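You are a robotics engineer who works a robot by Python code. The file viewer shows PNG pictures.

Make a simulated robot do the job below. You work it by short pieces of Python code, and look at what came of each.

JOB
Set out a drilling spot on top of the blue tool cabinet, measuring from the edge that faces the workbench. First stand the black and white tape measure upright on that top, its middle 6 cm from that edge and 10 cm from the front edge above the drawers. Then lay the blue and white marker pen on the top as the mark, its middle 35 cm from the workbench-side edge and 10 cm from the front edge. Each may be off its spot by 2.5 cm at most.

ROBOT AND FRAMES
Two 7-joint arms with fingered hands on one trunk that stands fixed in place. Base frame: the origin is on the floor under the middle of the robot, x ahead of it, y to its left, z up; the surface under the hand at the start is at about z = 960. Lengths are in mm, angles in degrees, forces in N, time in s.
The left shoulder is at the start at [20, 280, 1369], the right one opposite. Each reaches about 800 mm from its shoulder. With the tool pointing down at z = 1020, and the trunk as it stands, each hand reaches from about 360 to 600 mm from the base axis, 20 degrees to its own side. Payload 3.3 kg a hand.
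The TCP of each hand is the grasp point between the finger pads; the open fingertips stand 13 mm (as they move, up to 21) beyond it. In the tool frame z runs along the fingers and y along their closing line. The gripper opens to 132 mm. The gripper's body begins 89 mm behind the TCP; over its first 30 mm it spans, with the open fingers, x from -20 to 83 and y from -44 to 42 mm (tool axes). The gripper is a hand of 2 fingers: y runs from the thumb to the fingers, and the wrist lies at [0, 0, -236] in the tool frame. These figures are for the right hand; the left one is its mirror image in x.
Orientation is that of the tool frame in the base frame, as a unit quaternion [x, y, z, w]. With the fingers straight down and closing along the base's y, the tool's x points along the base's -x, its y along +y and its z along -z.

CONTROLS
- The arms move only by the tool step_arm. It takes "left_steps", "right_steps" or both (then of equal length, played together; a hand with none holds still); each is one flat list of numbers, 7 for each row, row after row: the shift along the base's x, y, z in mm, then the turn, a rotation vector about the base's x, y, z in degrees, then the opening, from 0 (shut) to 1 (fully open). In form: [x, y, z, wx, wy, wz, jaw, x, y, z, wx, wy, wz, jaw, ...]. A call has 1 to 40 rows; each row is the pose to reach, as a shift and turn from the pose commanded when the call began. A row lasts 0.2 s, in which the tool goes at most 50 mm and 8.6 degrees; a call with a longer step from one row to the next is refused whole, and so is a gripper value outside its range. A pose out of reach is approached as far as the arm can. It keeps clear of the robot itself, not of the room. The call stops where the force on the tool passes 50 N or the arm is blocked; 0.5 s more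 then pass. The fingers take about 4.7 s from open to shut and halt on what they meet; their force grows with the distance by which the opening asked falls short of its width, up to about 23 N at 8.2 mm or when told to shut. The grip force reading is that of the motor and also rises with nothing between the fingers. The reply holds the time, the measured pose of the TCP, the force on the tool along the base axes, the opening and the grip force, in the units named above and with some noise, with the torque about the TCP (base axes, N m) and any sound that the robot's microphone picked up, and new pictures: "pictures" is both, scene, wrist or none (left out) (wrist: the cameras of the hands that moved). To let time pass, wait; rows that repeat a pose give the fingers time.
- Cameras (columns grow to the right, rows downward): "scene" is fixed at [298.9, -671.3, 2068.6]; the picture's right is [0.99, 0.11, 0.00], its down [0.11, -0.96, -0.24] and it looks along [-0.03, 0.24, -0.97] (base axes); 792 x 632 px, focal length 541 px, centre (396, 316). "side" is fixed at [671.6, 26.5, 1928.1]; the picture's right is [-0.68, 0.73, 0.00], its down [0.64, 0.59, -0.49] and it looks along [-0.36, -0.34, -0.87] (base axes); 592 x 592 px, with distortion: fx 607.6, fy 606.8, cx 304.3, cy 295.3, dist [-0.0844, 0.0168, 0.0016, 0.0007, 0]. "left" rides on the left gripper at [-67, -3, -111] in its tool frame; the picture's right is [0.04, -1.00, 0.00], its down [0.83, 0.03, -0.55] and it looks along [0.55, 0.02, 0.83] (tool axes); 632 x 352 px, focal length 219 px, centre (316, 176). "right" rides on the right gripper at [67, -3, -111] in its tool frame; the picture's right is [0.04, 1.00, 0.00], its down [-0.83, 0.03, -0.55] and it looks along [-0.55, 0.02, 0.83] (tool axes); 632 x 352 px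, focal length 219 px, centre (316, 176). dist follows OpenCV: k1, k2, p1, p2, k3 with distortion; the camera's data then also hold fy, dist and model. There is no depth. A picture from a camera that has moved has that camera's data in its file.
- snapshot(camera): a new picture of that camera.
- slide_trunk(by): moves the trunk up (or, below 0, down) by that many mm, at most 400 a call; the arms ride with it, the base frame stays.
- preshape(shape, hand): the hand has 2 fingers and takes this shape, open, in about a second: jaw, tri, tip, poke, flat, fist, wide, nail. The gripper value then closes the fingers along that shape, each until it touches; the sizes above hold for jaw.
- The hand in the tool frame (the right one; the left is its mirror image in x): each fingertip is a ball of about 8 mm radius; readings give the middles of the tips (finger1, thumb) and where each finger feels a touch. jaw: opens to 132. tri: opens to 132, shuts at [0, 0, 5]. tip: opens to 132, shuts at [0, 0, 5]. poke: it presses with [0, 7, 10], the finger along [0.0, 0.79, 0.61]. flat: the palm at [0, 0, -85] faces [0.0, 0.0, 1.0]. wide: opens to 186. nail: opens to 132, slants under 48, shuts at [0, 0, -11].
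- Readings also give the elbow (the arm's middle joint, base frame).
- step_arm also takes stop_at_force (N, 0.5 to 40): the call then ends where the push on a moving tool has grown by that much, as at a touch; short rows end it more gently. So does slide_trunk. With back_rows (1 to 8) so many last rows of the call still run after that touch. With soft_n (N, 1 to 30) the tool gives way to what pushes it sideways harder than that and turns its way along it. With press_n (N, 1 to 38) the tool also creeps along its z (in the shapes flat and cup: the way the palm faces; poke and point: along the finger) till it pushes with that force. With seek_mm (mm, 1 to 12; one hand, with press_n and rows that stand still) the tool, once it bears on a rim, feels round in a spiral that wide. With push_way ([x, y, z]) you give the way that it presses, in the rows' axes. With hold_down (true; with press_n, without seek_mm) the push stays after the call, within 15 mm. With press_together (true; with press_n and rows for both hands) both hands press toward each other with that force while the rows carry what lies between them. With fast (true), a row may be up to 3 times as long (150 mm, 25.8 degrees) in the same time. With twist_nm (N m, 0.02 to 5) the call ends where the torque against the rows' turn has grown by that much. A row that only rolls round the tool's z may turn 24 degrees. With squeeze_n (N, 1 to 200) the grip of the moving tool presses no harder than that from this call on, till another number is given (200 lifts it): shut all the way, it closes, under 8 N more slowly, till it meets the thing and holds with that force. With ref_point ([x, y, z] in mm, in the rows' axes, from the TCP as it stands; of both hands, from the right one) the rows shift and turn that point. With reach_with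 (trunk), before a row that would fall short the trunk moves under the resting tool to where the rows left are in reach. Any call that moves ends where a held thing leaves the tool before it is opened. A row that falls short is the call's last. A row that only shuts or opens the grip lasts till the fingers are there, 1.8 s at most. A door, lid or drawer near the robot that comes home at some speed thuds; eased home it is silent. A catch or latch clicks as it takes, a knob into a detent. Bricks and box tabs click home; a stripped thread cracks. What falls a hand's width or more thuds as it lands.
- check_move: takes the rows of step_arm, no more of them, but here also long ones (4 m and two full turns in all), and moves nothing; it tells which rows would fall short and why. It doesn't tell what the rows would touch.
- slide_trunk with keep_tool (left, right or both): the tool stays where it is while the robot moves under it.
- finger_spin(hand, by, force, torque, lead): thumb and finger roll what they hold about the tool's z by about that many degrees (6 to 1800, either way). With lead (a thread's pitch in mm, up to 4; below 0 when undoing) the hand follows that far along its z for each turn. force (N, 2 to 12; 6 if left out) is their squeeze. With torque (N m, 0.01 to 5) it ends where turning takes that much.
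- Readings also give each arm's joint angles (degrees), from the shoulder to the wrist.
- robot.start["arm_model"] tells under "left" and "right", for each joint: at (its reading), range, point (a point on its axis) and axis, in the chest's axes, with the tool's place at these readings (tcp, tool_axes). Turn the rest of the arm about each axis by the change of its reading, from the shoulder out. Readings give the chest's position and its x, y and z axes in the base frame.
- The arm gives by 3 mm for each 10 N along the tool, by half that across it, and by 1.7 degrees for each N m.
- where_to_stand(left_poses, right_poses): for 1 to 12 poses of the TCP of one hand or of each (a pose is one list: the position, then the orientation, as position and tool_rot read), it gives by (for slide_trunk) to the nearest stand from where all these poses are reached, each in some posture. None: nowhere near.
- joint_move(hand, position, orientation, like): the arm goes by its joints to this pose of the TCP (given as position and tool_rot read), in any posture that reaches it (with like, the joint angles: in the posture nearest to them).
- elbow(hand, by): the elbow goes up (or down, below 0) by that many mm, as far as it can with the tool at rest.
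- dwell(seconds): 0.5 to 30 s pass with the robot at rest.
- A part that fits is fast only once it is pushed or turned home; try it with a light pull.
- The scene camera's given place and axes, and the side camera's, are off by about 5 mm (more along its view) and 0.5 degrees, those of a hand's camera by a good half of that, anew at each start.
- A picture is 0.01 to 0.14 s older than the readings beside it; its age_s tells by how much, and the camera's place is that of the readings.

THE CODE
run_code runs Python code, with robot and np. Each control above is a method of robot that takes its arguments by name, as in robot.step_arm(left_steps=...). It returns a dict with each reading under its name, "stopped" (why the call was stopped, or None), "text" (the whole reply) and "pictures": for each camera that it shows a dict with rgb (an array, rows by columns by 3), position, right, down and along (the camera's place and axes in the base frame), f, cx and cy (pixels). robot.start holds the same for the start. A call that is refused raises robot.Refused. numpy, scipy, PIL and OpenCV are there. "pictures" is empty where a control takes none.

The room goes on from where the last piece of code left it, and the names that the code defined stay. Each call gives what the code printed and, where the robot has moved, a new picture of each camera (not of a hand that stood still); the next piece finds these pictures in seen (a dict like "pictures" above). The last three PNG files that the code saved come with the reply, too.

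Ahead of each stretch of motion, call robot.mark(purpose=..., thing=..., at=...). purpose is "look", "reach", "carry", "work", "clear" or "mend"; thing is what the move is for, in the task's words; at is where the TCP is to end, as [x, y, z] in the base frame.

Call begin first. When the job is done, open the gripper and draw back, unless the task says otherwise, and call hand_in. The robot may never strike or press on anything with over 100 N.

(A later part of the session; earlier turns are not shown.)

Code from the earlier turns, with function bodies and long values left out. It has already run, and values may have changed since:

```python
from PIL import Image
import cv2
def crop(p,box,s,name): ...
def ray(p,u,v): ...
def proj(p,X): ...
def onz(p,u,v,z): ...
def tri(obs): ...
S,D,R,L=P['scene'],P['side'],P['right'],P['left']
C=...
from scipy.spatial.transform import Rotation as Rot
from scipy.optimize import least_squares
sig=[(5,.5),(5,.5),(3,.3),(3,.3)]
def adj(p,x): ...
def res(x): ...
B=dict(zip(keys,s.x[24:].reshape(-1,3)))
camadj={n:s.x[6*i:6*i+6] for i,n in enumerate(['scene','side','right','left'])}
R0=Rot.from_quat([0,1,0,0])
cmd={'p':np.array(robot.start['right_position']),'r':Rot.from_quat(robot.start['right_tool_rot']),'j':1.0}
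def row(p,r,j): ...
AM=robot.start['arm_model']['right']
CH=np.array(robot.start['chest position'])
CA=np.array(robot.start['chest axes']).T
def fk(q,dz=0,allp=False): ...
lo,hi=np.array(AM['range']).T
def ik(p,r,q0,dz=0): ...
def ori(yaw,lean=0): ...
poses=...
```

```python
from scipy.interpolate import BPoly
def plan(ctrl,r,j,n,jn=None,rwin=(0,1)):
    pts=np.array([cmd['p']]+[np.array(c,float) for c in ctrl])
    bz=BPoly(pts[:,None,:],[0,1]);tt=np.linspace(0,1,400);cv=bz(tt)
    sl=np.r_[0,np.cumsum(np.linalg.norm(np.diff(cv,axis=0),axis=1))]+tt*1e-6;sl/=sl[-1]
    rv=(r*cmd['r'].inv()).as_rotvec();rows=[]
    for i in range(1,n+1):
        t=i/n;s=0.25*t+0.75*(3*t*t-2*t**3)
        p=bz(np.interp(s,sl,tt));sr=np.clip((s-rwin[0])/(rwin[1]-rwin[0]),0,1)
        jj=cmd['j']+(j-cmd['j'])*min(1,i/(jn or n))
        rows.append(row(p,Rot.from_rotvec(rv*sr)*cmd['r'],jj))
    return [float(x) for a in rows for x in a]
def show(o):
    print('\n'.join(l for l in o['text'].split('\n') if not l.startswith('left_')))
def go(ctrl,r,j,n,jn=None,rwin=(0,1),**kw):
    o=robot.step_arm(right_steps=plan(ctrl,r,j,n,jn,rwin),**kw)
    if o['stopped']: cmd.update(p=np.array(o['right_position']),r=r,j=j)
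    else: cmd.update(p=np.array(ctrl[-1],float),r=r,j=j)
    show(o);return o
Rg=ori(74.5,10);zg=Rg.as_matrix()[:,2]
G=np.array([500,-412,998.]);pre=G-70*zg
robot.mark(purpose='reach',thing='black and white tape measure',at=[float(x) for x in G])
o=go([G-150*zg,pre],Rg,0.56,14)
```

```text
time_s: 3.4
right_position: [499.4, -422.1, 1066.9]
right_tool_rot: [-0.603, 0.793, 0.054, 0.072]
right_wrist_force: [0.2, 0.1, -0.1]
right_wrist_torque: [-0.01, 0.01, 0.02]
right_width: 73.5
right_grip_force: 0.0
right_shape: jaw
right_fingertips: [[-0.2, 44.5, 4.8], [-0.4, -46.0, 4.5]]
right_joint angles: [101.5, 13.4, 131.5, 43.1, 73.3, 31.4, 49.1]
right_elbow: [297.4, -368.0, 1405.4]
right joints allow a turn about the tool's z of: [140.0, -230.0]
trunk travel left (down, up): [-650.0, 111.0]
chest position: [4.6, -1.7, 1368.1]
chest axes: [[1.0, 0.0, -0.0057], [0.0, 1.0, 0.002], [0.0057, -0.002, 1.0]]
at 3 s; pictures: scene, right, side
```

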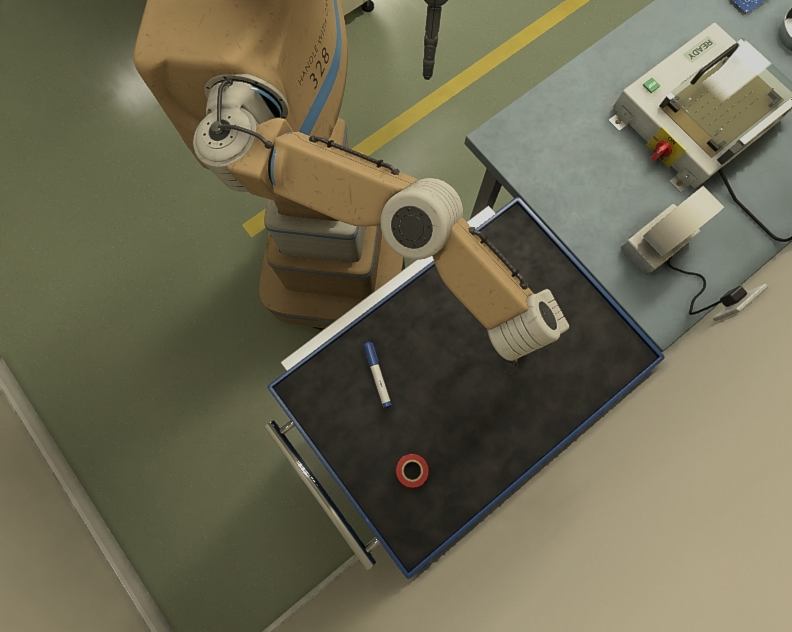

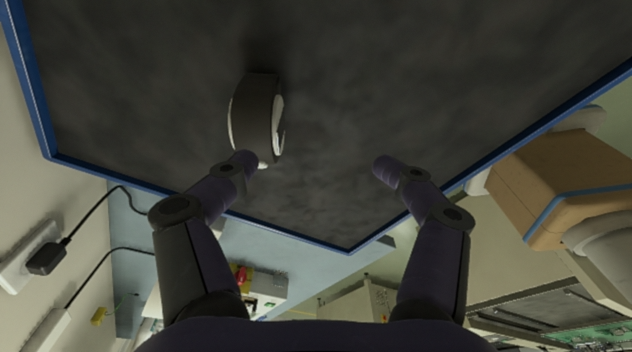

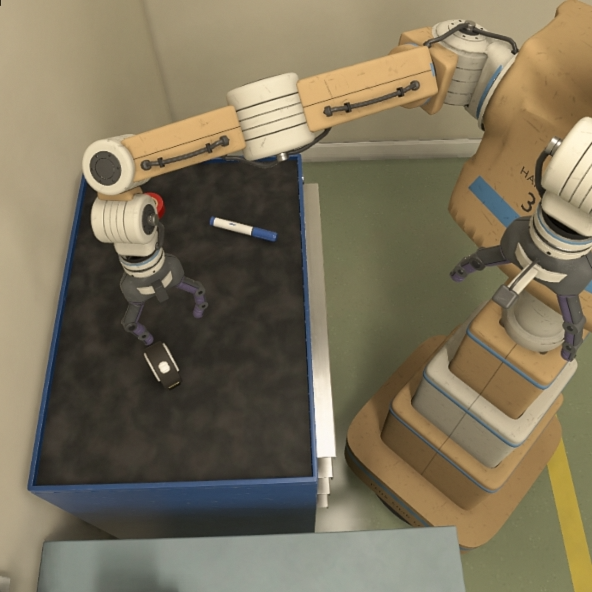

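```python
def snap(n):
    return adj(robot.snapshot(camera=n)['pictures'][n],camadj[n] if n in('scene','side') else np.zeros(6))
D1=snap('side');R1=snap('right')
print({k:v for k,v in R1.items() if k!='rgb'})
print(np.abs(D1['rgb'].astype(int)-seen['side']['rgb'])[330:400,130:200].max())
crop(D1,(130,330,200,400),12,'a.png')
def cropg(p,box,s,name,g=0.6):
    im=Image.fromarray((255*(p['rgb']/255.)**g).astype(np.uint8)).crop(box)
    im.resize((im.width*s,im.height*s),Image.BICUBIC).save(name)
cropg(R1,(200,55,320,185),8,'b.png')
for k in('fw','bw'):print(k,proj(R1,B[k]))
crop(R1,(0,0,632,352),2,'c.png')
```

```text
{'position': array([ 478.3, -505. , 1165.8]), 'right': array([-1. ,  0.2, -0. ]), 'down': array([0.2, 0.7, 0.7]), 'along': array([ 0.2,  0.7, -0.7]), 'f': 219.3, 'cx': 316.0, 'cy': 176.0, 'age_s': 0.028}
4
fw [347.8 254.1]
bw [ 37.2 154.6]
at 3 s; pictures: a.png, b.png, c.png
```

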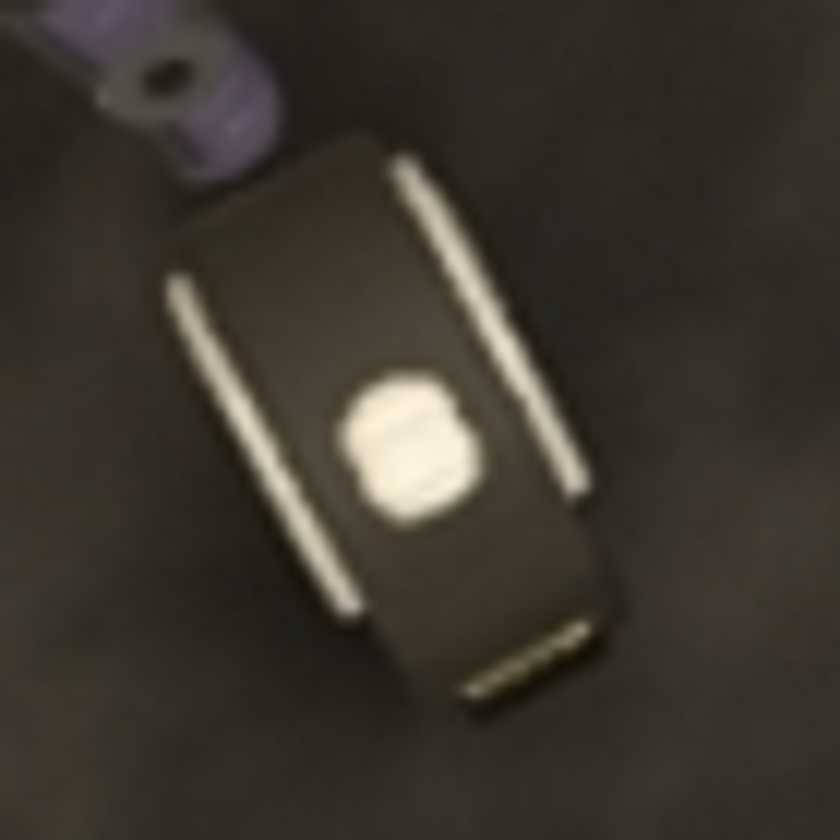

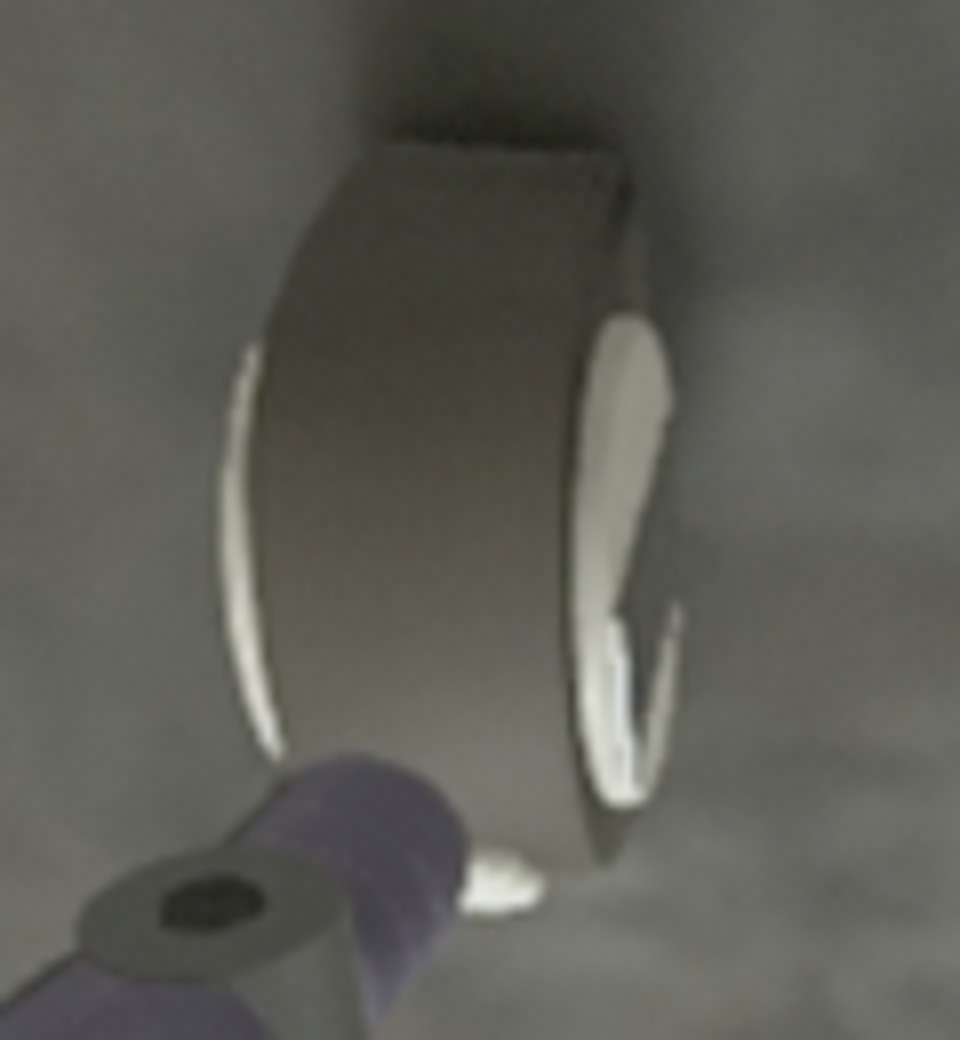

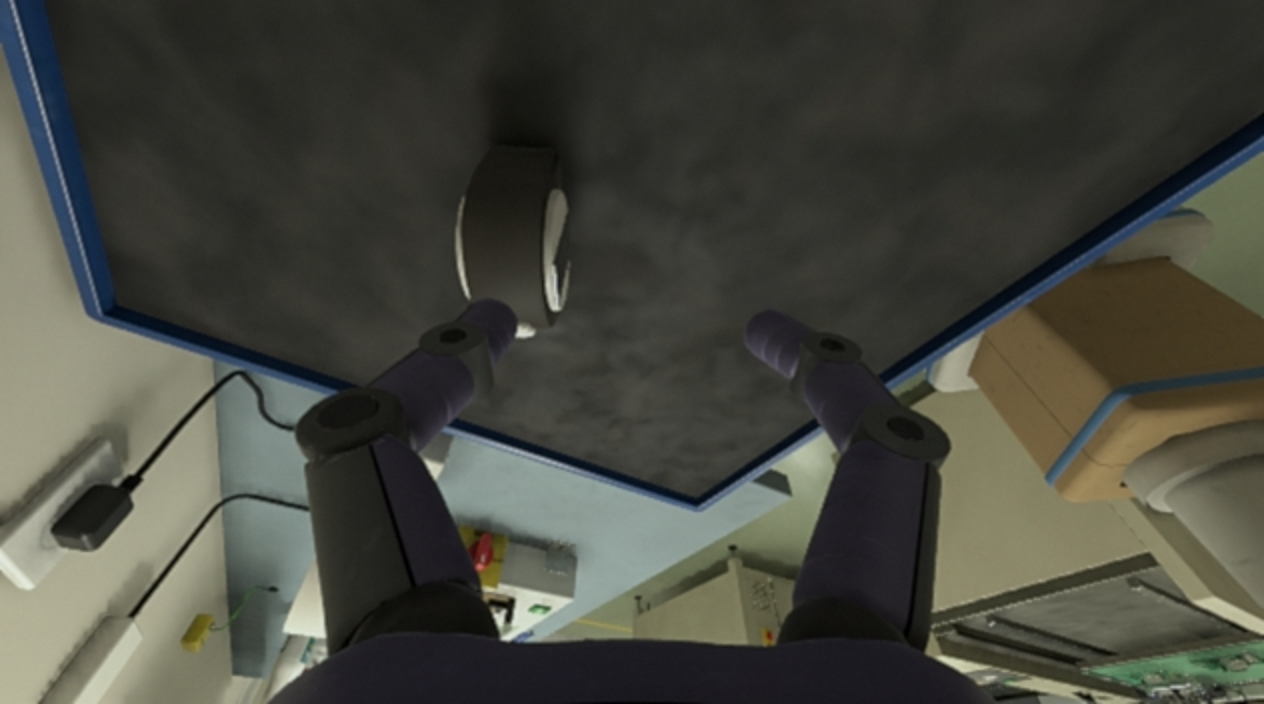

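```python
D1r=seen['side']
def adjc(p,x):
    q=dict(p);M=np.array([p['right'],p['down'],p['along']]).T
    r=Rot.from_rotvec(M@np.radians(x[3:]));q['position']=p['position']+M@x[:3]
    for k in('right','down','along'):q[k]=r.apply(p[k])
    return q
for p,i in((S,0),(D,1),(D1r,1),(R,2),(R1,2),(L,3)):p['id']=i
C['fw']=C['fw'][:3]+[(R1,348.5,255.5)];C['bw']=C['bw'][:3]+[(R1,43.5,158)]
C['button2']=[(D1r,130+410/12,330+447/12),(R1,200+490/8,55+885/8)]
C['discA2']=[(D1r,130+497/12,330+322/12),(R1,200+640/8,55+540/8)]
def BA():
    global B,cadj
    keys=list(C)
    def res(x):
        r=[]
        for i in range(4): r+=list(x[6*i:6*i+3]/sig[i][0])+list(x[6*i+3:6*i+6]/sig[i][1])
        Xs=x[24:].reshape(-1,3)
        for k,X in zip(keys,Xs):
            for p,a,b in C[k]:
                i=p['id'];r+=list((proj(adjc(p,x[6*i:6*i+6]),X)-[a,b])/(0.8 if i<2 else 1.3))
        r+=list((Xs[:4,2]-Xs[:4,2].mean())/0.5)
        return np.array(r)
    s=least_squares(res,np.r_[np.zeros(24),np.concatenate([tri(C[k])[0] for k in keys])]);print(s.cost)
    cadj=s.x[:24].reshape(4,6);print(cadj);B=dict(zip(keys,s.x[24:].reshape(-1,3)))
    for k in B:print(k,B[k])
BA()
Da=adjc(D,cadj[1]);Ra=adjc(R1,cadj[2])
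for a,b in [((175,278),(352,612)),((400,158),(580,492))]:
    A_=onz(Da,130+a[0]/12,330+a[1]/12,995);B_=onz(Da,130+b[0]/12,330+b[1]/12,995);print((A_+B_)/2,np.degrees(np.arctan2(*(B_-A_)[1::-1])))
for cam in(R1,Ra):print([onz(cam,200+a/8,55+b/8,960) for a,b in((378,142),(618,152))])
```

```text
7.784603418779806
[[ 2.5  0.6  1.4 -0.   0.1 -0.4]
 [-0.9  3.3 -1.3 -0.2 -0.1  0.1]
 [ 2.2 -1.2 -3.1  0.1 -0.1 -0.1]
 [-0.1  0.1  0.9 -0.1 -0.1 -0. ]]
fw [ 509.5 -101.8  966. ]
bw [ 832.8 -421.4  965.9]
bo [ 357.2 -901.6  965.9]
fo [  33.  -580.7  965.9]
button [ 505.9 -387.4 1020.2]
red [ 342.6 -708.   974.8]
pen cap [ 222.7 -465.8  968.3]
pen end [ 280.9 -590.9  968.9]
discA [ 482.8 -406.   993.9]
discB [ 516.6 -415.2  994.2]
button2 [ 553.2 -395.5 1021.7]
discA2 [ 530.5 -416.   991.7]
[ 563.9 -423.8  995. ] 74.55460210256587
[ 530.3 -414.4  995. ] 74.06202549127246
[array([ 555.8, -452.1,  960. ]), array([ 529.9, -445. ,  960. ])]
[array([ 553.8, -454.5,  960. ]), array([ 527.7, -447.3,  960. ])]
at 3 s; pictures: none, as the robot has not moved
```

```python
G=np.array([547.5,-419,998.])
for lean in (10,5,0,-5,-10):
    r=ori(74.5,lean);z=r.as_matrix()[:,2]
    print(lean,robot.check_move(right_steps=[float(x) for x in row(G-60*z,r,.56)+row(G,r,.56)])['text'].split('\n')[0])
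    for dz in (0,-50,-100,-150):
        q,e=ik(G,r,np.array(o['right_joint angles']),dz);print('   ',dz,q,round(e,1))
    print(robot.where_to_stand(right_poses=[[float(x) for x in list(G)+list(r.as_quat())]])['text'])
```

```text
10 right hand would fall short: row 1, 2 (row 1: joint 3 at its end (1 is at the shoulder); short by 34.0 mm and 0.0 degrees; another posture of the arm reaches the last pose; with reach_with the robot looks for a place from which the rows are in reach)
    0 [ 88.   18.  146.   24.3  61.   37.9  50.4] 27.8
    -50 [ 94.6  18.2 146.   27.1  64.6  42.3  51.5] 23.5
    -100 [101.4  18.1 146.   30.   67.6  46.5  52.8] 22.8
    -150 [108.2  17.8 146.   32.9  70.1  50.5  54.1] 25.5
by: None
5 right hand would fall short: row 1, 2 (row 1: joint 3 at its end (1 is at the shoulder); short by 32.0 mm and 4.0 degrees; another posture of the arm reaches the last pose; with reach_with the robot looks for a place from which the rows are in reach)
    0 [ 88.3  15.6 146.   24.5  57.2  42.   49.9] 23.8
    -50 [ 95.   15.7 146.   27.4  60.8  46.3  50.9] 19.7
    -100 [101.7  15.6 146.   30.4  63.8  50.3  52. ] 19.2
    -150 [108.5  15.2 146.   33.4  66.2  54.1  53. ] 22.1
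by: None
0 right hand would fall short: row 1, 2 (row 1: joint 3 at its end (1 is at the shoulder); short by 29.0 mm and 5.0 degrees; another posture of the arm reaches the last pose; with reach_with the robot looks for a place from which the rows are in reach)
    0 [ 88.3  13.2 146.   24.4  53.2  46.1  49.3] 20.6
    -50 [ 95.   13.2 146.   27.4  56.7  50.2  50.2] 16.6
    -100 [101.7  13.  146.   30.5  59.8  54.   51.1] 16.1
    -150 [108.4  12.6 146.   33.6  62.2  57.7  51.8] 19.1
by: None
-5 right hand would fall short: row 1, 2 (row 1: joint 3 at its end (1 is at the shoulder); short by 26.0 mm and 7.0 degrees; another posture of the arm reaches the last pose; with reach_with the robot looks for a place from which the rows are in reach)
    0 [ 88.   10.8 146.   24.   48.8  50.2  48.4] 18.2
    -50 [ 94.7  10.7 146.   27.1  52.4  54.1  49.2] 14.0
    -100 [101.4  10.4 146.   30.3  55.5  57.8  50. ] 13.4
    -150 [108.1   9.9 146.   33.5  57.9  61.2  50.5] 16.4
by: None
-10 right hand would fall short: row 1, 2 (row 1: joint 3 at its end (1 is at the shoulder); short by 20.0 mm and 7.0 degrees; another posture of the arm reaches the last pose; with reach_with the robot looks for a place from which the rows are in reach)
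    0 [ 87.4   8.4 146.   23.3  44.   54.3  47.2] 16.6
    -50 [ 94.    8.3 146.   26.4  47.7  58.   48. ] 12.1
    -100 [100.7   7.9 146.   29.7  50.8  61.5  48.5] 11.2
    -150 [107.4   7.4 146.   33.   53.2  64.7  48.8] 13.9
by: None
at 3 s; pictures: scene, side
```

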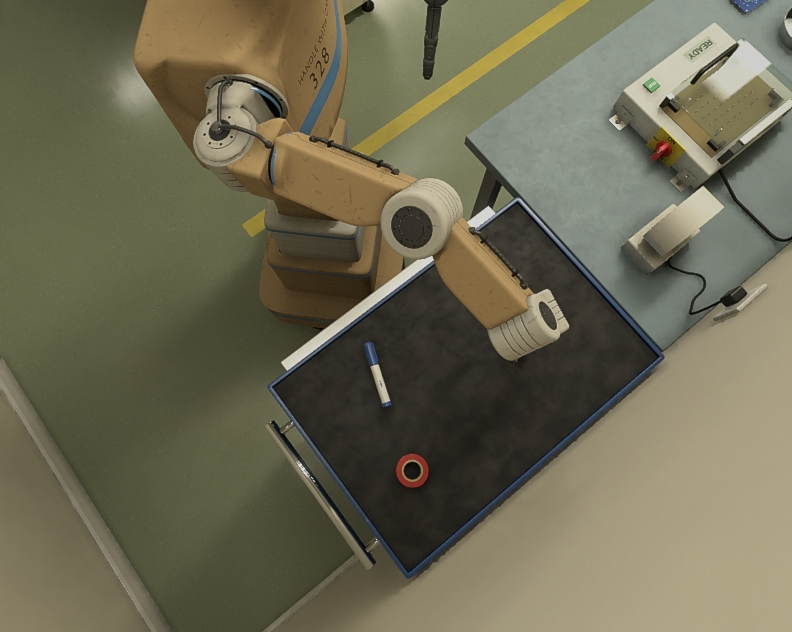

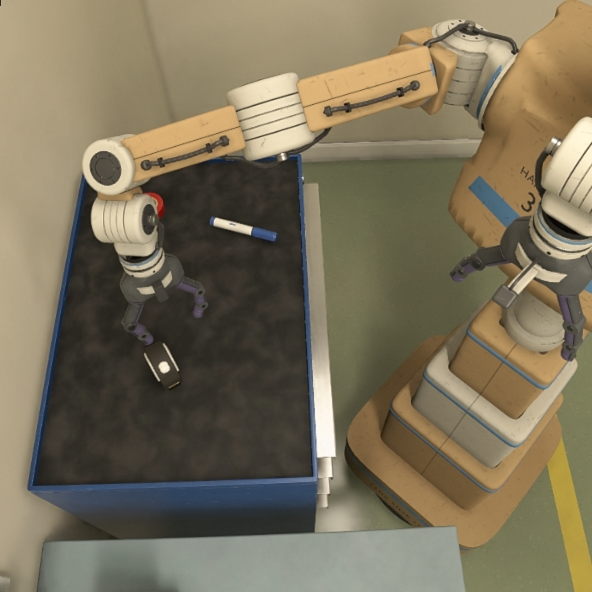

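```python
rng=np.random.default_rng(0);qn=np.array(o['right_joint angles'])
for dz in(0,-100):
    sol=[]
    for i in range(25):
        q,e=ik(G,ori(74.5,0),rng.uniform(lo,hi),dz)
        if e<1: sol.append(q)
    print(dz);print(np.array(sorted(sol,key=lambda q:np.abs(q-qn).sum()))[:8])
def ori(yaw,lean=0,side=0): return Rot.from_euler('z',yaw,degrees=True)*Rot.from_euler('x',-side,degrees=True)*Rot.from_euler('y',-lean,degrees=True)*R0
print(ori(74.5,0,10).as_matrix()*100)
for lean,side in((0,6),(0,8),(0,10),(5,8),(5,10),(10,10),(10,12),(-10,5),(-10,7),(-20,5)):
    r=ori(74.5,lean,side);z=r.as_matrix()[:,2]
    print(lean,side,robot.check_move(right_steps=[float(x) for x in row(G-60*z,r,.56)+row(G,r,.56)+row(G+[0,0,35],r,.56)+row([538,-215,1033],r,.56)+row([538,-215,995],r,.56)]) ['text'].split('\n')[0][:130],ik(G,r,qn))
```

```text
0
[[  69.8   11.7    6.4   12.8   15.5  -82.6  167. ]
 [  71.7   12.     6.5    9.    14.7  -80.6  167.6]
 [  69.    11.7    6.3   14.4   14.7  -83.5  167.7]
 [  66.9   12.1    6.    18.5   11.1  -85.7  171. ]
 [  66.1   14.7    5.8   19.6   -9.3  -86.3 -171. ]
 [  66.2   14.7    5.8   19.3   -9.3  -86.2 -171. ]
 [  74.    15.3    2.4    3.7   -9.1  -78.  -171. ]
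 [  71.1   15.9    2.9    9.3  -14.6  -80.8 -166.1]]
-100
[[  82.1    9.5    0.2    9.2   43.6  -91.7  142.4]
 [  85.2    9.7    2.5    3.    41.6  -87.5  144.1]
 [  85.2    9.7    2.5    3.    41.6  -87.5  144.1]
 [  71.4   12.    -4.1   30.5   33.2 -104.2  153. ]
 [  71.3   12.    -4.1   30.6   33.  -104.3  153.2]
 [  67.2   13.2    1.7   39.    12.1 -107.   171. ]]
[[-26.7 -94.9  16.7]
 [-96.4  26.3  -4.6]
 [  0.  -17.4 -98.5]]
0 6 right hand would fall short: row 4 (row 4: the arm would meet the robot's body; short by 20.0 mm and 0.0 degrees; another posture  (array([ 88.7,  12.5, 145.9,  26.4,  49.2,  42.6,  46.1]), np.float64(0.008068965398215092))
0 8 right hand would fall short: row 4, 5 (row 4: the arm would meet the robot's body; short by 50.0 mm and 0.0 degrees; another postu (array([ 89.4,   9. , 134.7,  31. ,  54.6,  31.8,  51.5]), np.float64(0.0026780719532933763))
0 10 right hand would fall short: row 4, 5 (row 4: the arm would meet the robot's body; short by 72.0 mm and 0.0 degrees; another postu (array([ 90.7,   4.7, 128.4,  39. ,  55. ,  23.3,  51.1]), np.float64(0.0008573527635357513))
5 8 right hand would fall short: row 4 (row 4: the arm would meet the robot's body; short by 19.0 mm and 0.0 degrees; another posture  (array([ 89.2,  13.3, 140. ,  29.1,  55.6,  32.2,  48.3]), np.float64(0.004363779851144645))
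5 10 right hand would fall short: row 4, 5 (row 4: the arm would meet the robot's body; short by 37.0 mm and 0.0 degrees; another postu (array([ 90.5,   9. , 131.7,  36.6,  57.2,  22.4,  49. ]), np.float64(0.000525666648881808))
10 10 right hand would fall short: row 4 (row 4: the arm would meet the robot's body; short by 19.0 mm and 0.0 degrees; another posture  (array([ 89.5,  14.2, 137. ,  32.3,  59. ,  23.6,  46.9]), np.float64(0.0018742726705880662))
10 12 right hand would fall short: row 4, 5 (row 4: the arm would meet the robot's body; short by 29.0 mm and 0.0 degrees; another postu (array([ 91.2,  10.4, 132. ,  40.4,  58.6,  16. ,  44.8]), np.float64(0.0010989342800516108))
-10 5 every row is in reach (array([ 87.4,   7.6, 145.2,  24.5,  41.1,  51.2,  46.2]), np.float64(0.01019148792435911))
-10 7 every row is in reach (array([ 88.1,   4.8, 135. ,  28.2,  48.2,  42. ,  53.6]), np.float64(0.004863036073705939))
-20 5 right hand would fall short: row 4, 5 (row 4: joint 3 at its end (1 is at the shoulder); short by 22.0 mm and 0.0 degrees; another (array([ 84.6,   3.1, 145.1,  20.8,  29.9,  60. ,  43.1]), np.float64(0.015781070412277002))
at 3 s; pictures: scene, side
```

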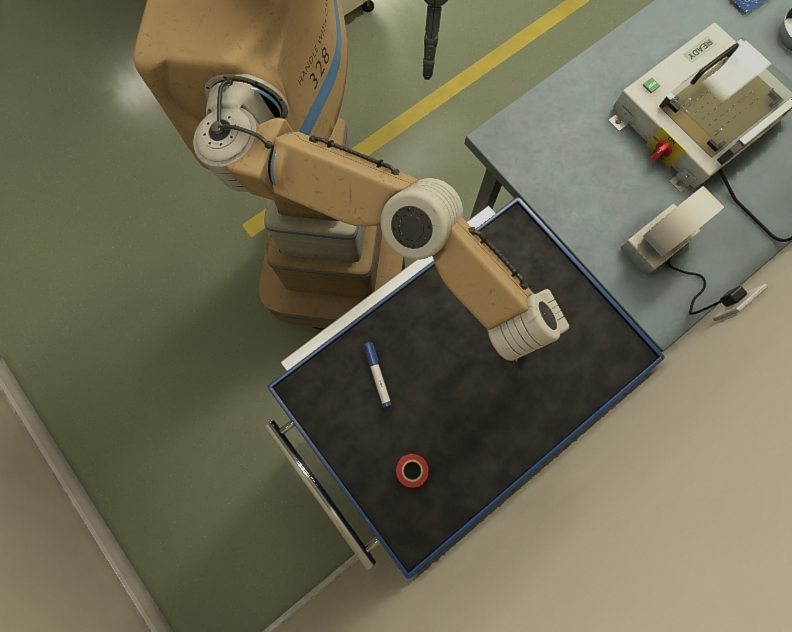

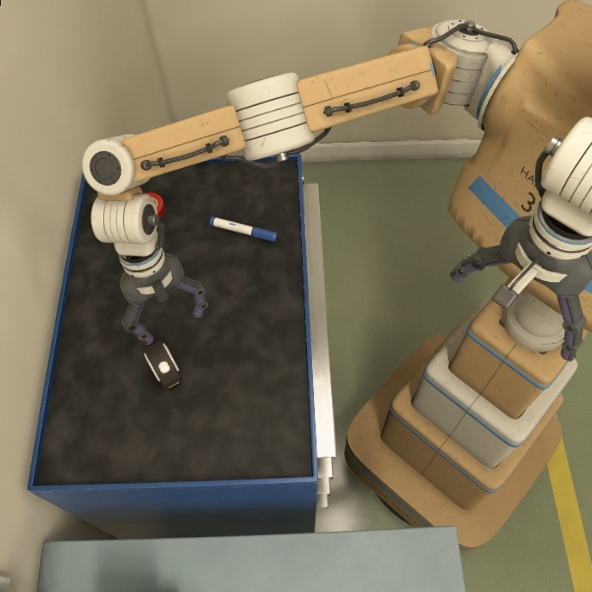

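```python
u=(B['fo']-B['fw']+B['bo']-B['bw'])[:2];u/=np.linalg.norm(u)
v=np.array([-u[1],u[0]]);O=B['fw'][:2];T1=O+60*u+100*v;T2=O+350*u+100*v;print(T1,T2)
for lean,side in((0,6),(0,7),(3,7),(5,7),(5,8),(4,7.5)):
  for yaw,sp in((45,side),(45,0),(30,0)):
    r=ori(74.5,lean,side);z=r.as_matrix()[:,2];r2=ori(yaw,lean,sp)
    print(lean,side,yaw,sp,robot.check_move(right_steps=[float(x) for x in row(G-60*z,r,.56)+row(G,r,.56)+row(G+[0,0,25],r,.3)+row([*T1,1025],r2,.3)+row([*T1,994],r2,.3)]) ['text'].split('\n')[0][:130])
```

```text
[ 538.2 -214.8] [ 333.9 -420.6]
0 6 45 6 every row is in reach
0 6 45 0 every row is in reach
0 6 30 0 right hand would fall short: row 5 (row 5: joint 3 at its end (1 is at the shoulder); short by 21.0 mm and 0.0 degrees; another po
0 7 45 7 every row is in reach
0 7 45 0 right hand would fall short: row 5 (row 5: joint 3 at its end (1 is at the shoulder); short by 16.0 mm and 0.0 degrees; another po
0 7 30 0 right hand would fall short: row 5 (row 5: joint 3 at its end (1 is at the shoulder); short by 21.0 mm and 0.0 degrees; another po
3 7 45 7 right hand would fall short: row 4, 5 (row 4: the arm would meet the robot's body; short by 20.0 mm and 3.0 degrees; another postu
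3 7 45 0 every row is in reach
3 7 30 0 every row is in reach
5 7 45 7 right hand would fall short: row 4, 5 (row 4: the arm would meet the robot's body; short by 29.0 mm and 4.0 degrees; another postu
5 7 45 0 every row is in reach
5 7 30 0 every row is in reach
5 8 45 8 right hand would fall short: row 4, 5 (row 4: the arm would meet the robot's body; short by 29.0 mm and 4.0 degrees; another postu
5 8 45 0 every row is in reach
5 8 30 0 every row is in reach
4 7.5 45 7.5 right hand would fall short: row 4, 5 (row 4: the arm would meet the robot's body; short by 28.0 mm and 4.0 degrees; another postu
4 7.5 45 0 every row is in reach
4 7.5 30 0 every row is in reach
at 3 s; pictures: scene, side
```

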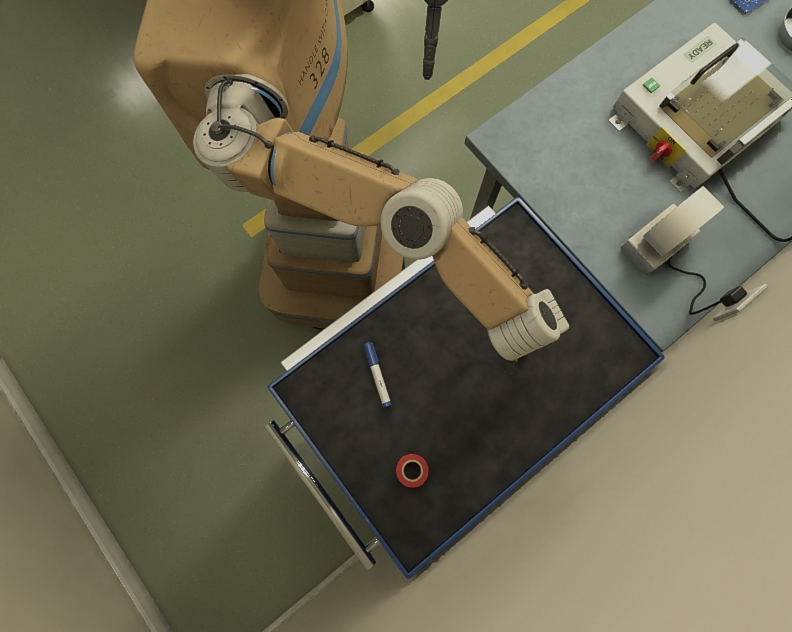

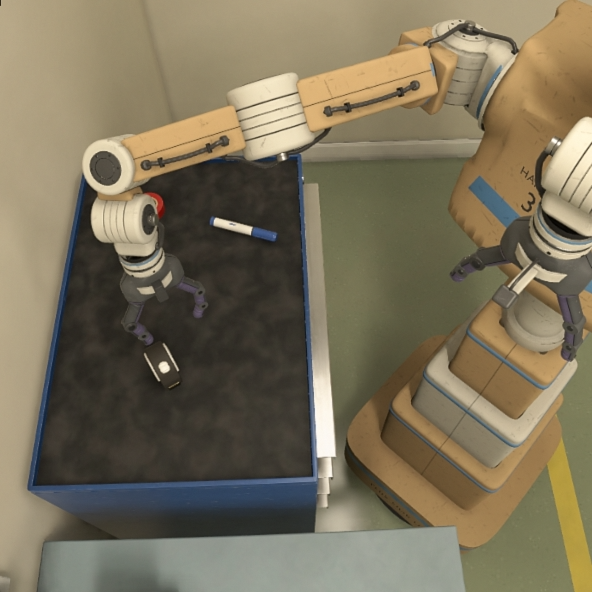

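```python
lean,side=2,7
Rg=ori(74.5,lean,side);zg=Rg.as_matrix()[:,2]
ctrl=[G-74*zg,G-66*zg,G]
rows=plan(ctrl,Rg,0.56,10,rwin=(0,0.45))
print(np.array(rows).reshape(-1,7)+np.r_[cmd['p'],0,0,0,0])
for yaw,sp in((45,7),(30,7),(74.5,7),(115,7),(135,7),(45,3.5),(74.5,3.5),(115,3.5),(45,0)):
    r2=ori(yaw,lean,sp)
    print(yaw,sp,robot.check_move(right_steps=rows+[float(x) for x in row(G+[0,0,25],Rg,.3)+row([*T1,1025],r2,.3)+row([*T1,994],r2,.3)+row([*T1,1060],r2,.3)]) ['text'].split('\n')[0][:130])
```

```text
[[ 501.5 -423.2 1067.4   -1.    -0.5   -0.     0.6]
 [ 509.9 -422.2 1067.9   -2.7   -1.3   -0.1    0.6]
 [ 521.  -421.  1067.2   -5.    -2.4   -0.3    0.6]
 [ 532.4 -419.8 1061.3   -7.7   -3.7   -0.4    0.6]
 [ 538.9 -419.3 1049.    -9.6   -4.6   -0.5    0.6]
 [ 542.2 -419.1 1035.3   -9.6   -4.6   -0.5    0.6]
 [ 544.3 -419.  1022.3   -9.6   -4.6   -0.5    0.6]
 [ 545.8 -419.  1011.1   -9.6   -4.6   -0.5    0.6]
 [ 546.9 -419.  1002.7   -9.6   -4.6   -0.5    0.6]
 [ 547.5 -419.   998.    -9.6   -4.6   -0.5    0.6]]
45 7 right hand would fall short: row 12, 13, 14 (row 12: the arm would meet the robot's body; short by 19.0 mm and 3.0 degrees; anothe
30 7 every row is in reach
74.5 7 right hand would fall short: row 12, 14 (row 12: the arm would meet the robot's body; short by 29.0 mm and 0.0 degrees; another po
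115 7 every row is in reach
135 7 every row is in reach
45 3.5 every row is in reach
74.5 3.5 every row is in reach
115 3.5 every row is in reach
45 0 every row is in reach
at 3 s; pictures: scene, side
```

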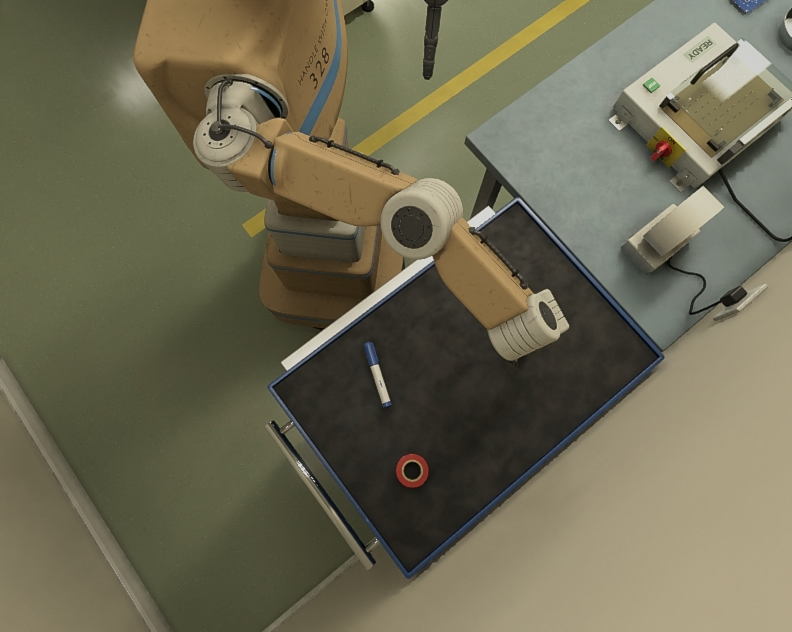

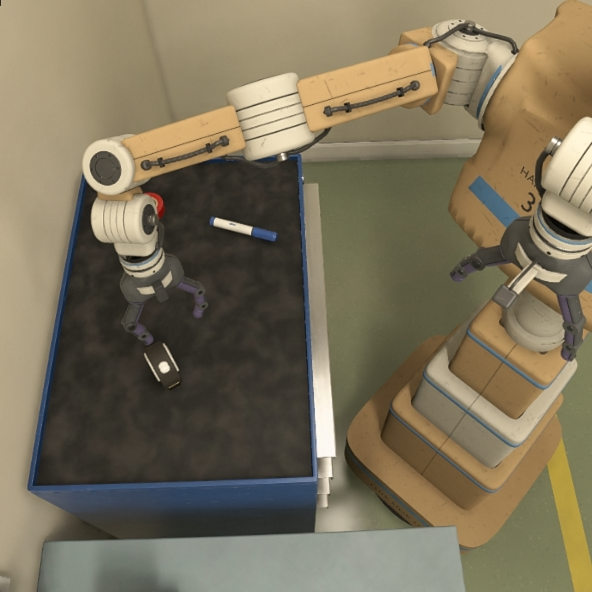

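```python
robot.mark(purpose='reach',thing='black and white tape measure',at=[float(x) for x in G])
o=go(ctrl,Rg,0.56,10,rwin=(0,0.45))
```

```text
time_s: 6.0
right_position: [549.5, -419.6, 998.3]
right_tool_rot: [-0.604, 0.794, -0.038, 0.051]
right_wrist_force: [0.2, 0.4, 0.1]
right_wrist_torque: [0.03, 0.02, 0.02]
right_width: 74.0
right_grip_force: 0.1
right_shape: jaw
right_fingertips: [[0.1, 45.0, 4.7], [-0.4, -46.0, 4.5]]
right_joint angles: [89.5, 11.3, 137.2, 28.8, 56.2, 33.5, 51.3]
right_elbow: [303.7, -354.8, 1346.3]
right joints allow a turn about the tool's z of: [130.0, -230.0]
trunk travel left (down, up): [-650.0, 111.0]
chest position: [4.8, -1.5, 1368.1]
chest axes: [[1.0, 0.0, -0.0059], [0.0, 1.0, 0.0018], [0.0059, -0.0018, 1.0]]
at 6 s; pictures: scene, right, side
```

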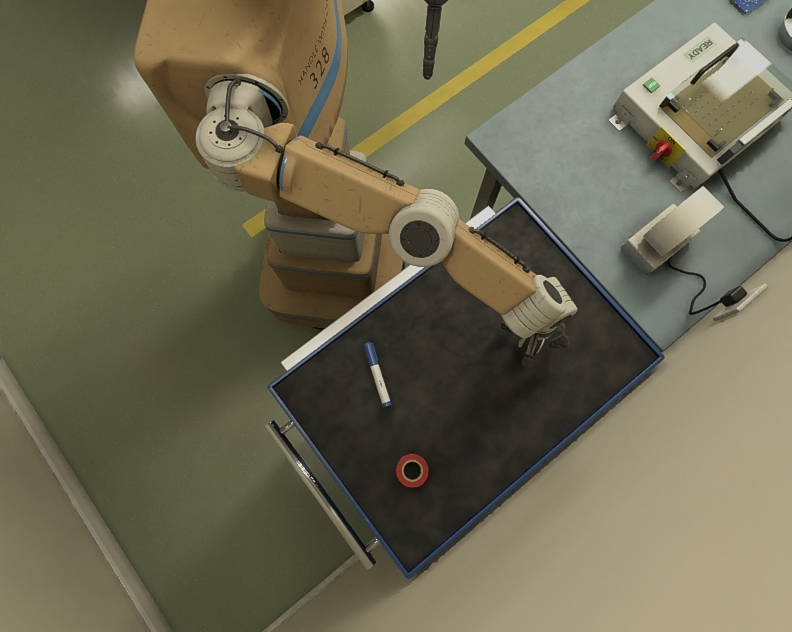

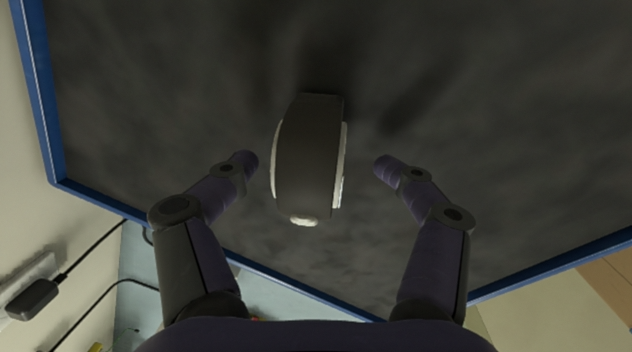

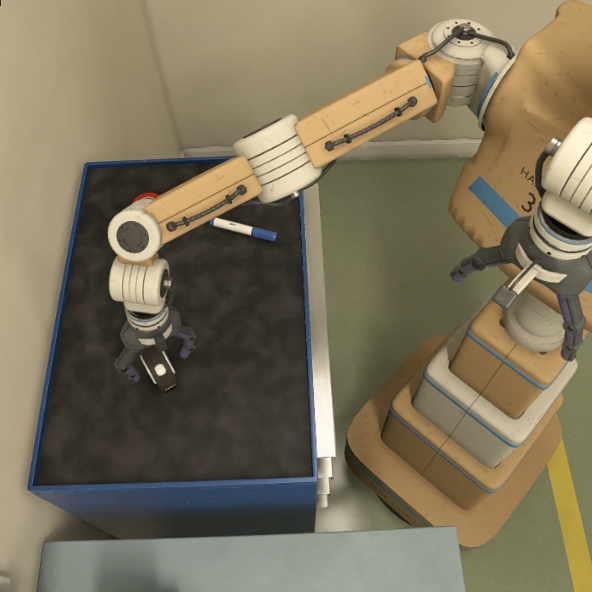

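```python
D2=robot.snapshot(camera='side')['pictures']['side'];R2=robot.snapshot(camera='right')['pictures']['right']
def blob(p,box,th=200):
    g=p['rgb'][box[1]:box[3],box[0]:box[2]].mean(2)>th
    n,l,st,c=cv2.connectedComponentsWithStats(g.astype(np.uint8));i=1+np.argmax(st[1:,4]);return c[i]+box[:2]+.5,st[i,4]
for p in (D1r,D1,seen['side'],D2):
    c,a=blob(p,(140,350,185,390));print(c,a,onz(Da,*c,1021))
cropg(R2,(220,70,410,240),5,'a.png');crop(D2,(110,320,210,410),9,'b.png')
Ra=adjc(R2,cadj[2]);print([onz(Ra,a,b,960) for a,b in((299,92.5),(343,96))])
Rm=Rot.from_quat(o['right_tool_rot']);print([proj(R2,o['right_position']+Rm.apply(t)) for t in o['right_fingertips']],[proj(Ra,o['right_position']+Rm.apply(t)) for t in o['right_fingertips']])
```

```text
[164.2 367.2] 77 [ 553.6 -396.1 1021. ]
[164.2 367.3] 78 [ 553.7 -396.  1021. ]
[160.3 370. ] 70 [ 561.1 -397.  1021. ]
[160.3 370. ] 70 [ 561.1 -397.  1021. ]
[array([ 557.4, -455.9,  960. ]), array([ 529.4, -448. ,  960. ])]
[array([392.6, 164.1]), array([242.5, 159.4])] [array([387.7, 166.6]), array([240.9, 161.8])]
at 6 s; pictures: a.png, b.png
```

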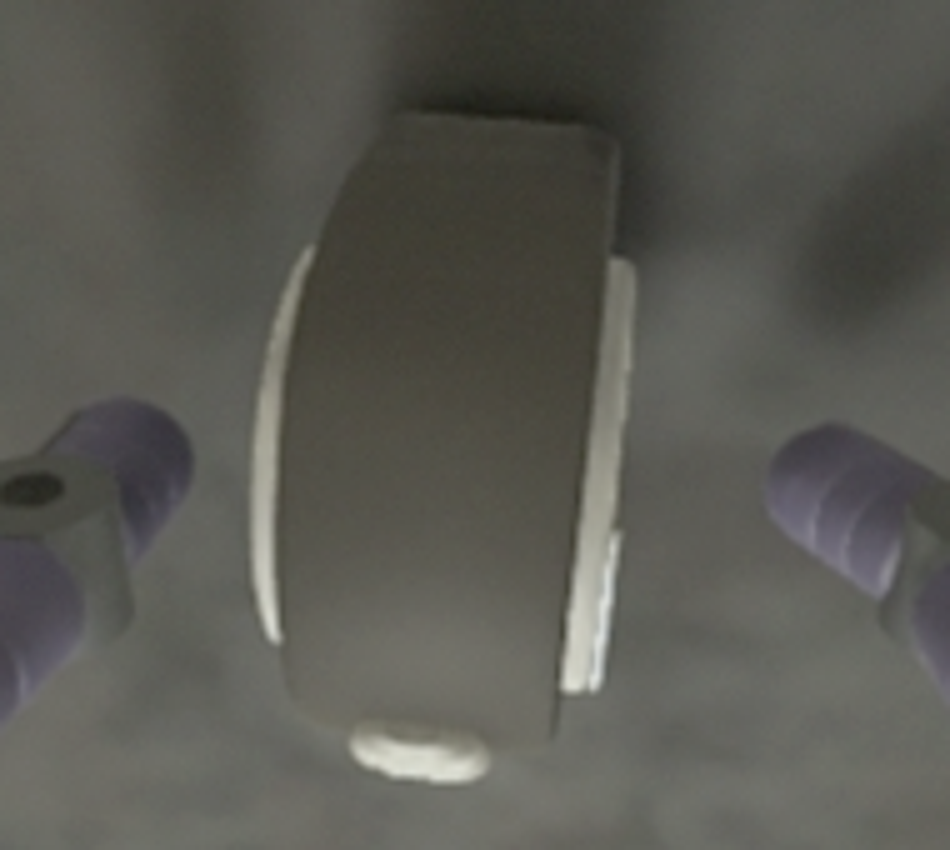

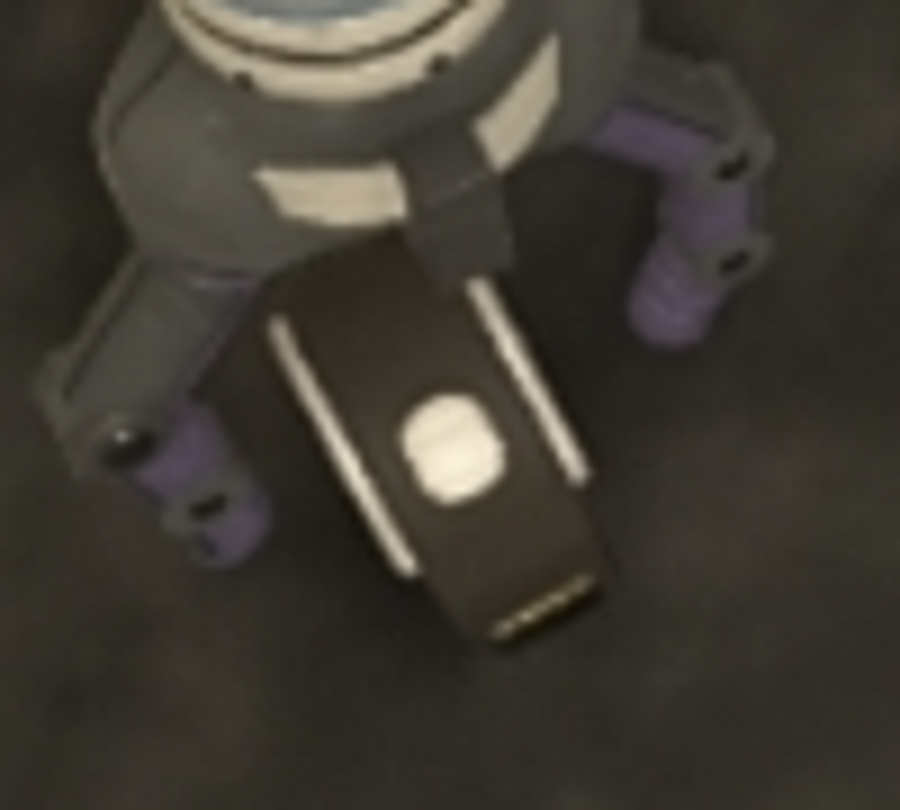

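```python
G2=G+3.5*np.array([np.cos(np.radians(-15.5)),np.sin(np.radians(-15.5)),0])
rows=[float(x) for x in row(G2,Rg,0.52)+row(G2,Rg,0)]
c=robot.check_move(right_steps=rows+[float(x) for x in row(G2+[0,0,25],Rg,0)])['text'];print(c)
if c.startswith('every'):
    robot.mark(purpose='reach',thing='black and white tape measure',at=[float(x) for x in G2])
    o=robot.step_arm(right_steps=rows,squeeze_n=15);cmd.update(p=G2,j=0);show(o)
```

```text
every row is in reach
right fingertips at the last pose, as now bent (base frame): [[508.0, -406.0, 1015.0], [595.0, -430.0, 1027.0]]
time_s: 8.5
right_position: [553.1, -418.6, 997.9]
right_tool_rot: [-0.605, 0.794, -0.038, 0.052]
right_wrist_force: [-0.4, 0.4, -0.1]
right_wrist_torque: [0.0, 0.06, 0.01]
right_width: 27.6
right_grip_force: 15.2
right_shape: jaw
right_fingertips: [[0.0, 22.8, 4.7], [-0.3, -19.9, 3.6]]
right_touch: [[0.0, 17.6, 5.6], [-0.3, -15.6, 3.9]]
right_joint angles: [88.3, 13.2, 142.0, 25.0, 54.0, 38.1, 50.0]
right_elbow: [301.0, -365.9, 1337.0]
right joints allow a turn about the tool's z of: [130.0, -220.0]
trunk travel left (down, up): [-650.0, 111.0]
chest position: [4.9, -1.6, 1368.1]
chest axes: [[1.0, 0.0, -0.0059], [0.0, 1.0, 0.0019], [0.0059, -0.0019, 1.0]]
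at 8 s; pictures: scene, right, side
```

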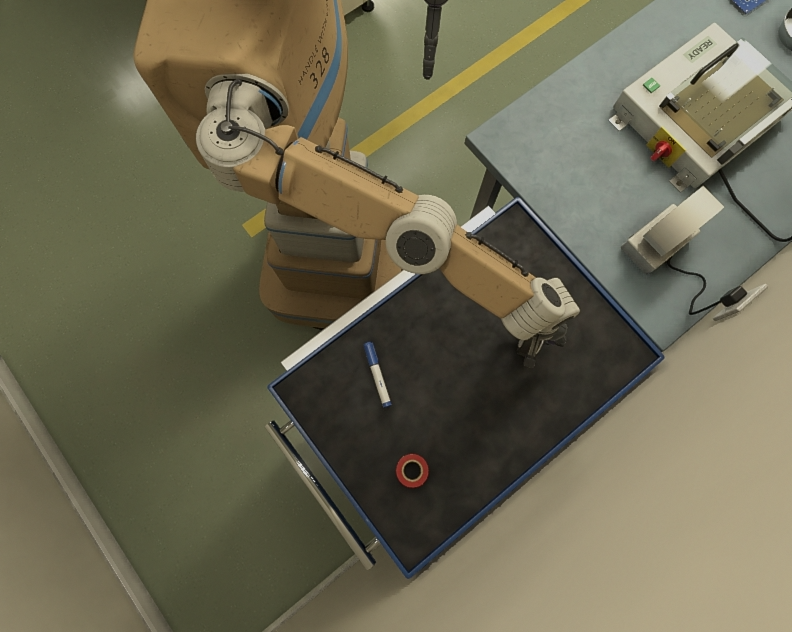

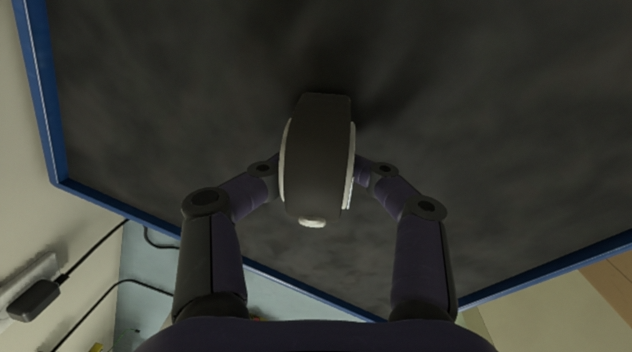

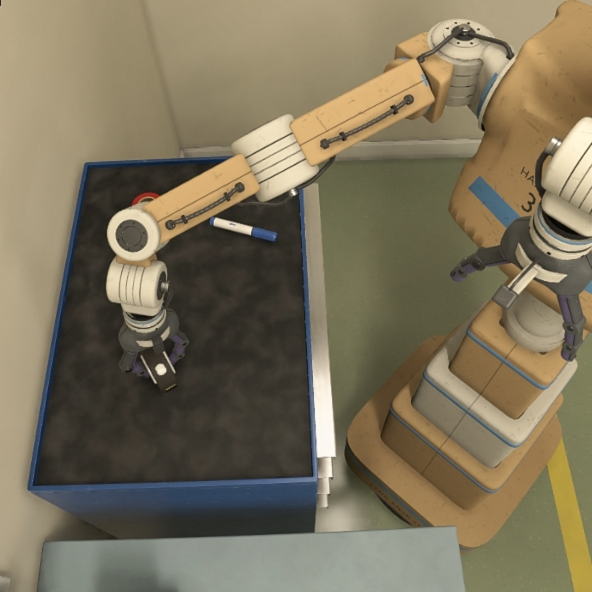

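```python
Rgrip=seen['right']
Rp=ori(118,lean,side);A1=np.r_[T1,1012]
ctrl=[G2+[0,0,55],np.r_[T1,1055],A1]
rows=plan(ctrl,Rp,0,14,rwin=(0.08,0.9))
c=robot.check_move(right_steps=rows+[float(x) for x in row([*T1,994],Rp,0)+row([T1[0]-8,T1[1]-5,1060],Rp,0)])['text'];print(c)
if c.startswith('every'):
    robot.mark(purpose='carry',thing='black and white tape measure',at=[float(T1[0]),float(T1[1]),998.])
    o=go(ctrl,Rp,0,14,rwin=(0.08,0.9))
```

```text
every row is in reach
right fingertips at the last pose, as now bent (base frame): [[510.0, -228.0, 1055.0], [547.0, -208.0, 1061.0]]
time_s: 11.7
right_position: [540.3, -213.1, 1011.7]
right_tool_rot: [0.855, -0.514, 0.018, -0.062]
right_wrist_force: [0.8, -0.2, -3.2]
right_wrist_torque: [0.03, -0.04, 0.02]
right_width: 27.6
right_grip_force: 15.1
right_shape: jaw
right_fingertips: [[0.0, 22.8, 4.7], [-0.3, -19.9, 3.6]]
right_touch: [[0.3, 18.0, 5.4], [0.1, -15.6, 4.2]]
right_joint angles: [91.8, -16.9, 120.3, 40.0, 68.1, 16.4, 34.3]
right_elbow: [304.9, -216.4, 1364.6]
right joints allow a turn about the tool's z of: [150.0, -230.0]
trunk travel left (down, up): [-650.0, 111.0]
chest position: [6.5, -2.0, 1368.9]
chest axes: [[1.0, 0.0, -0.0061], [0.0, 1.0, 0.001], [0.0061, -0.001, 1.0]]
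at 12 s; pictures: scene, right, side
```

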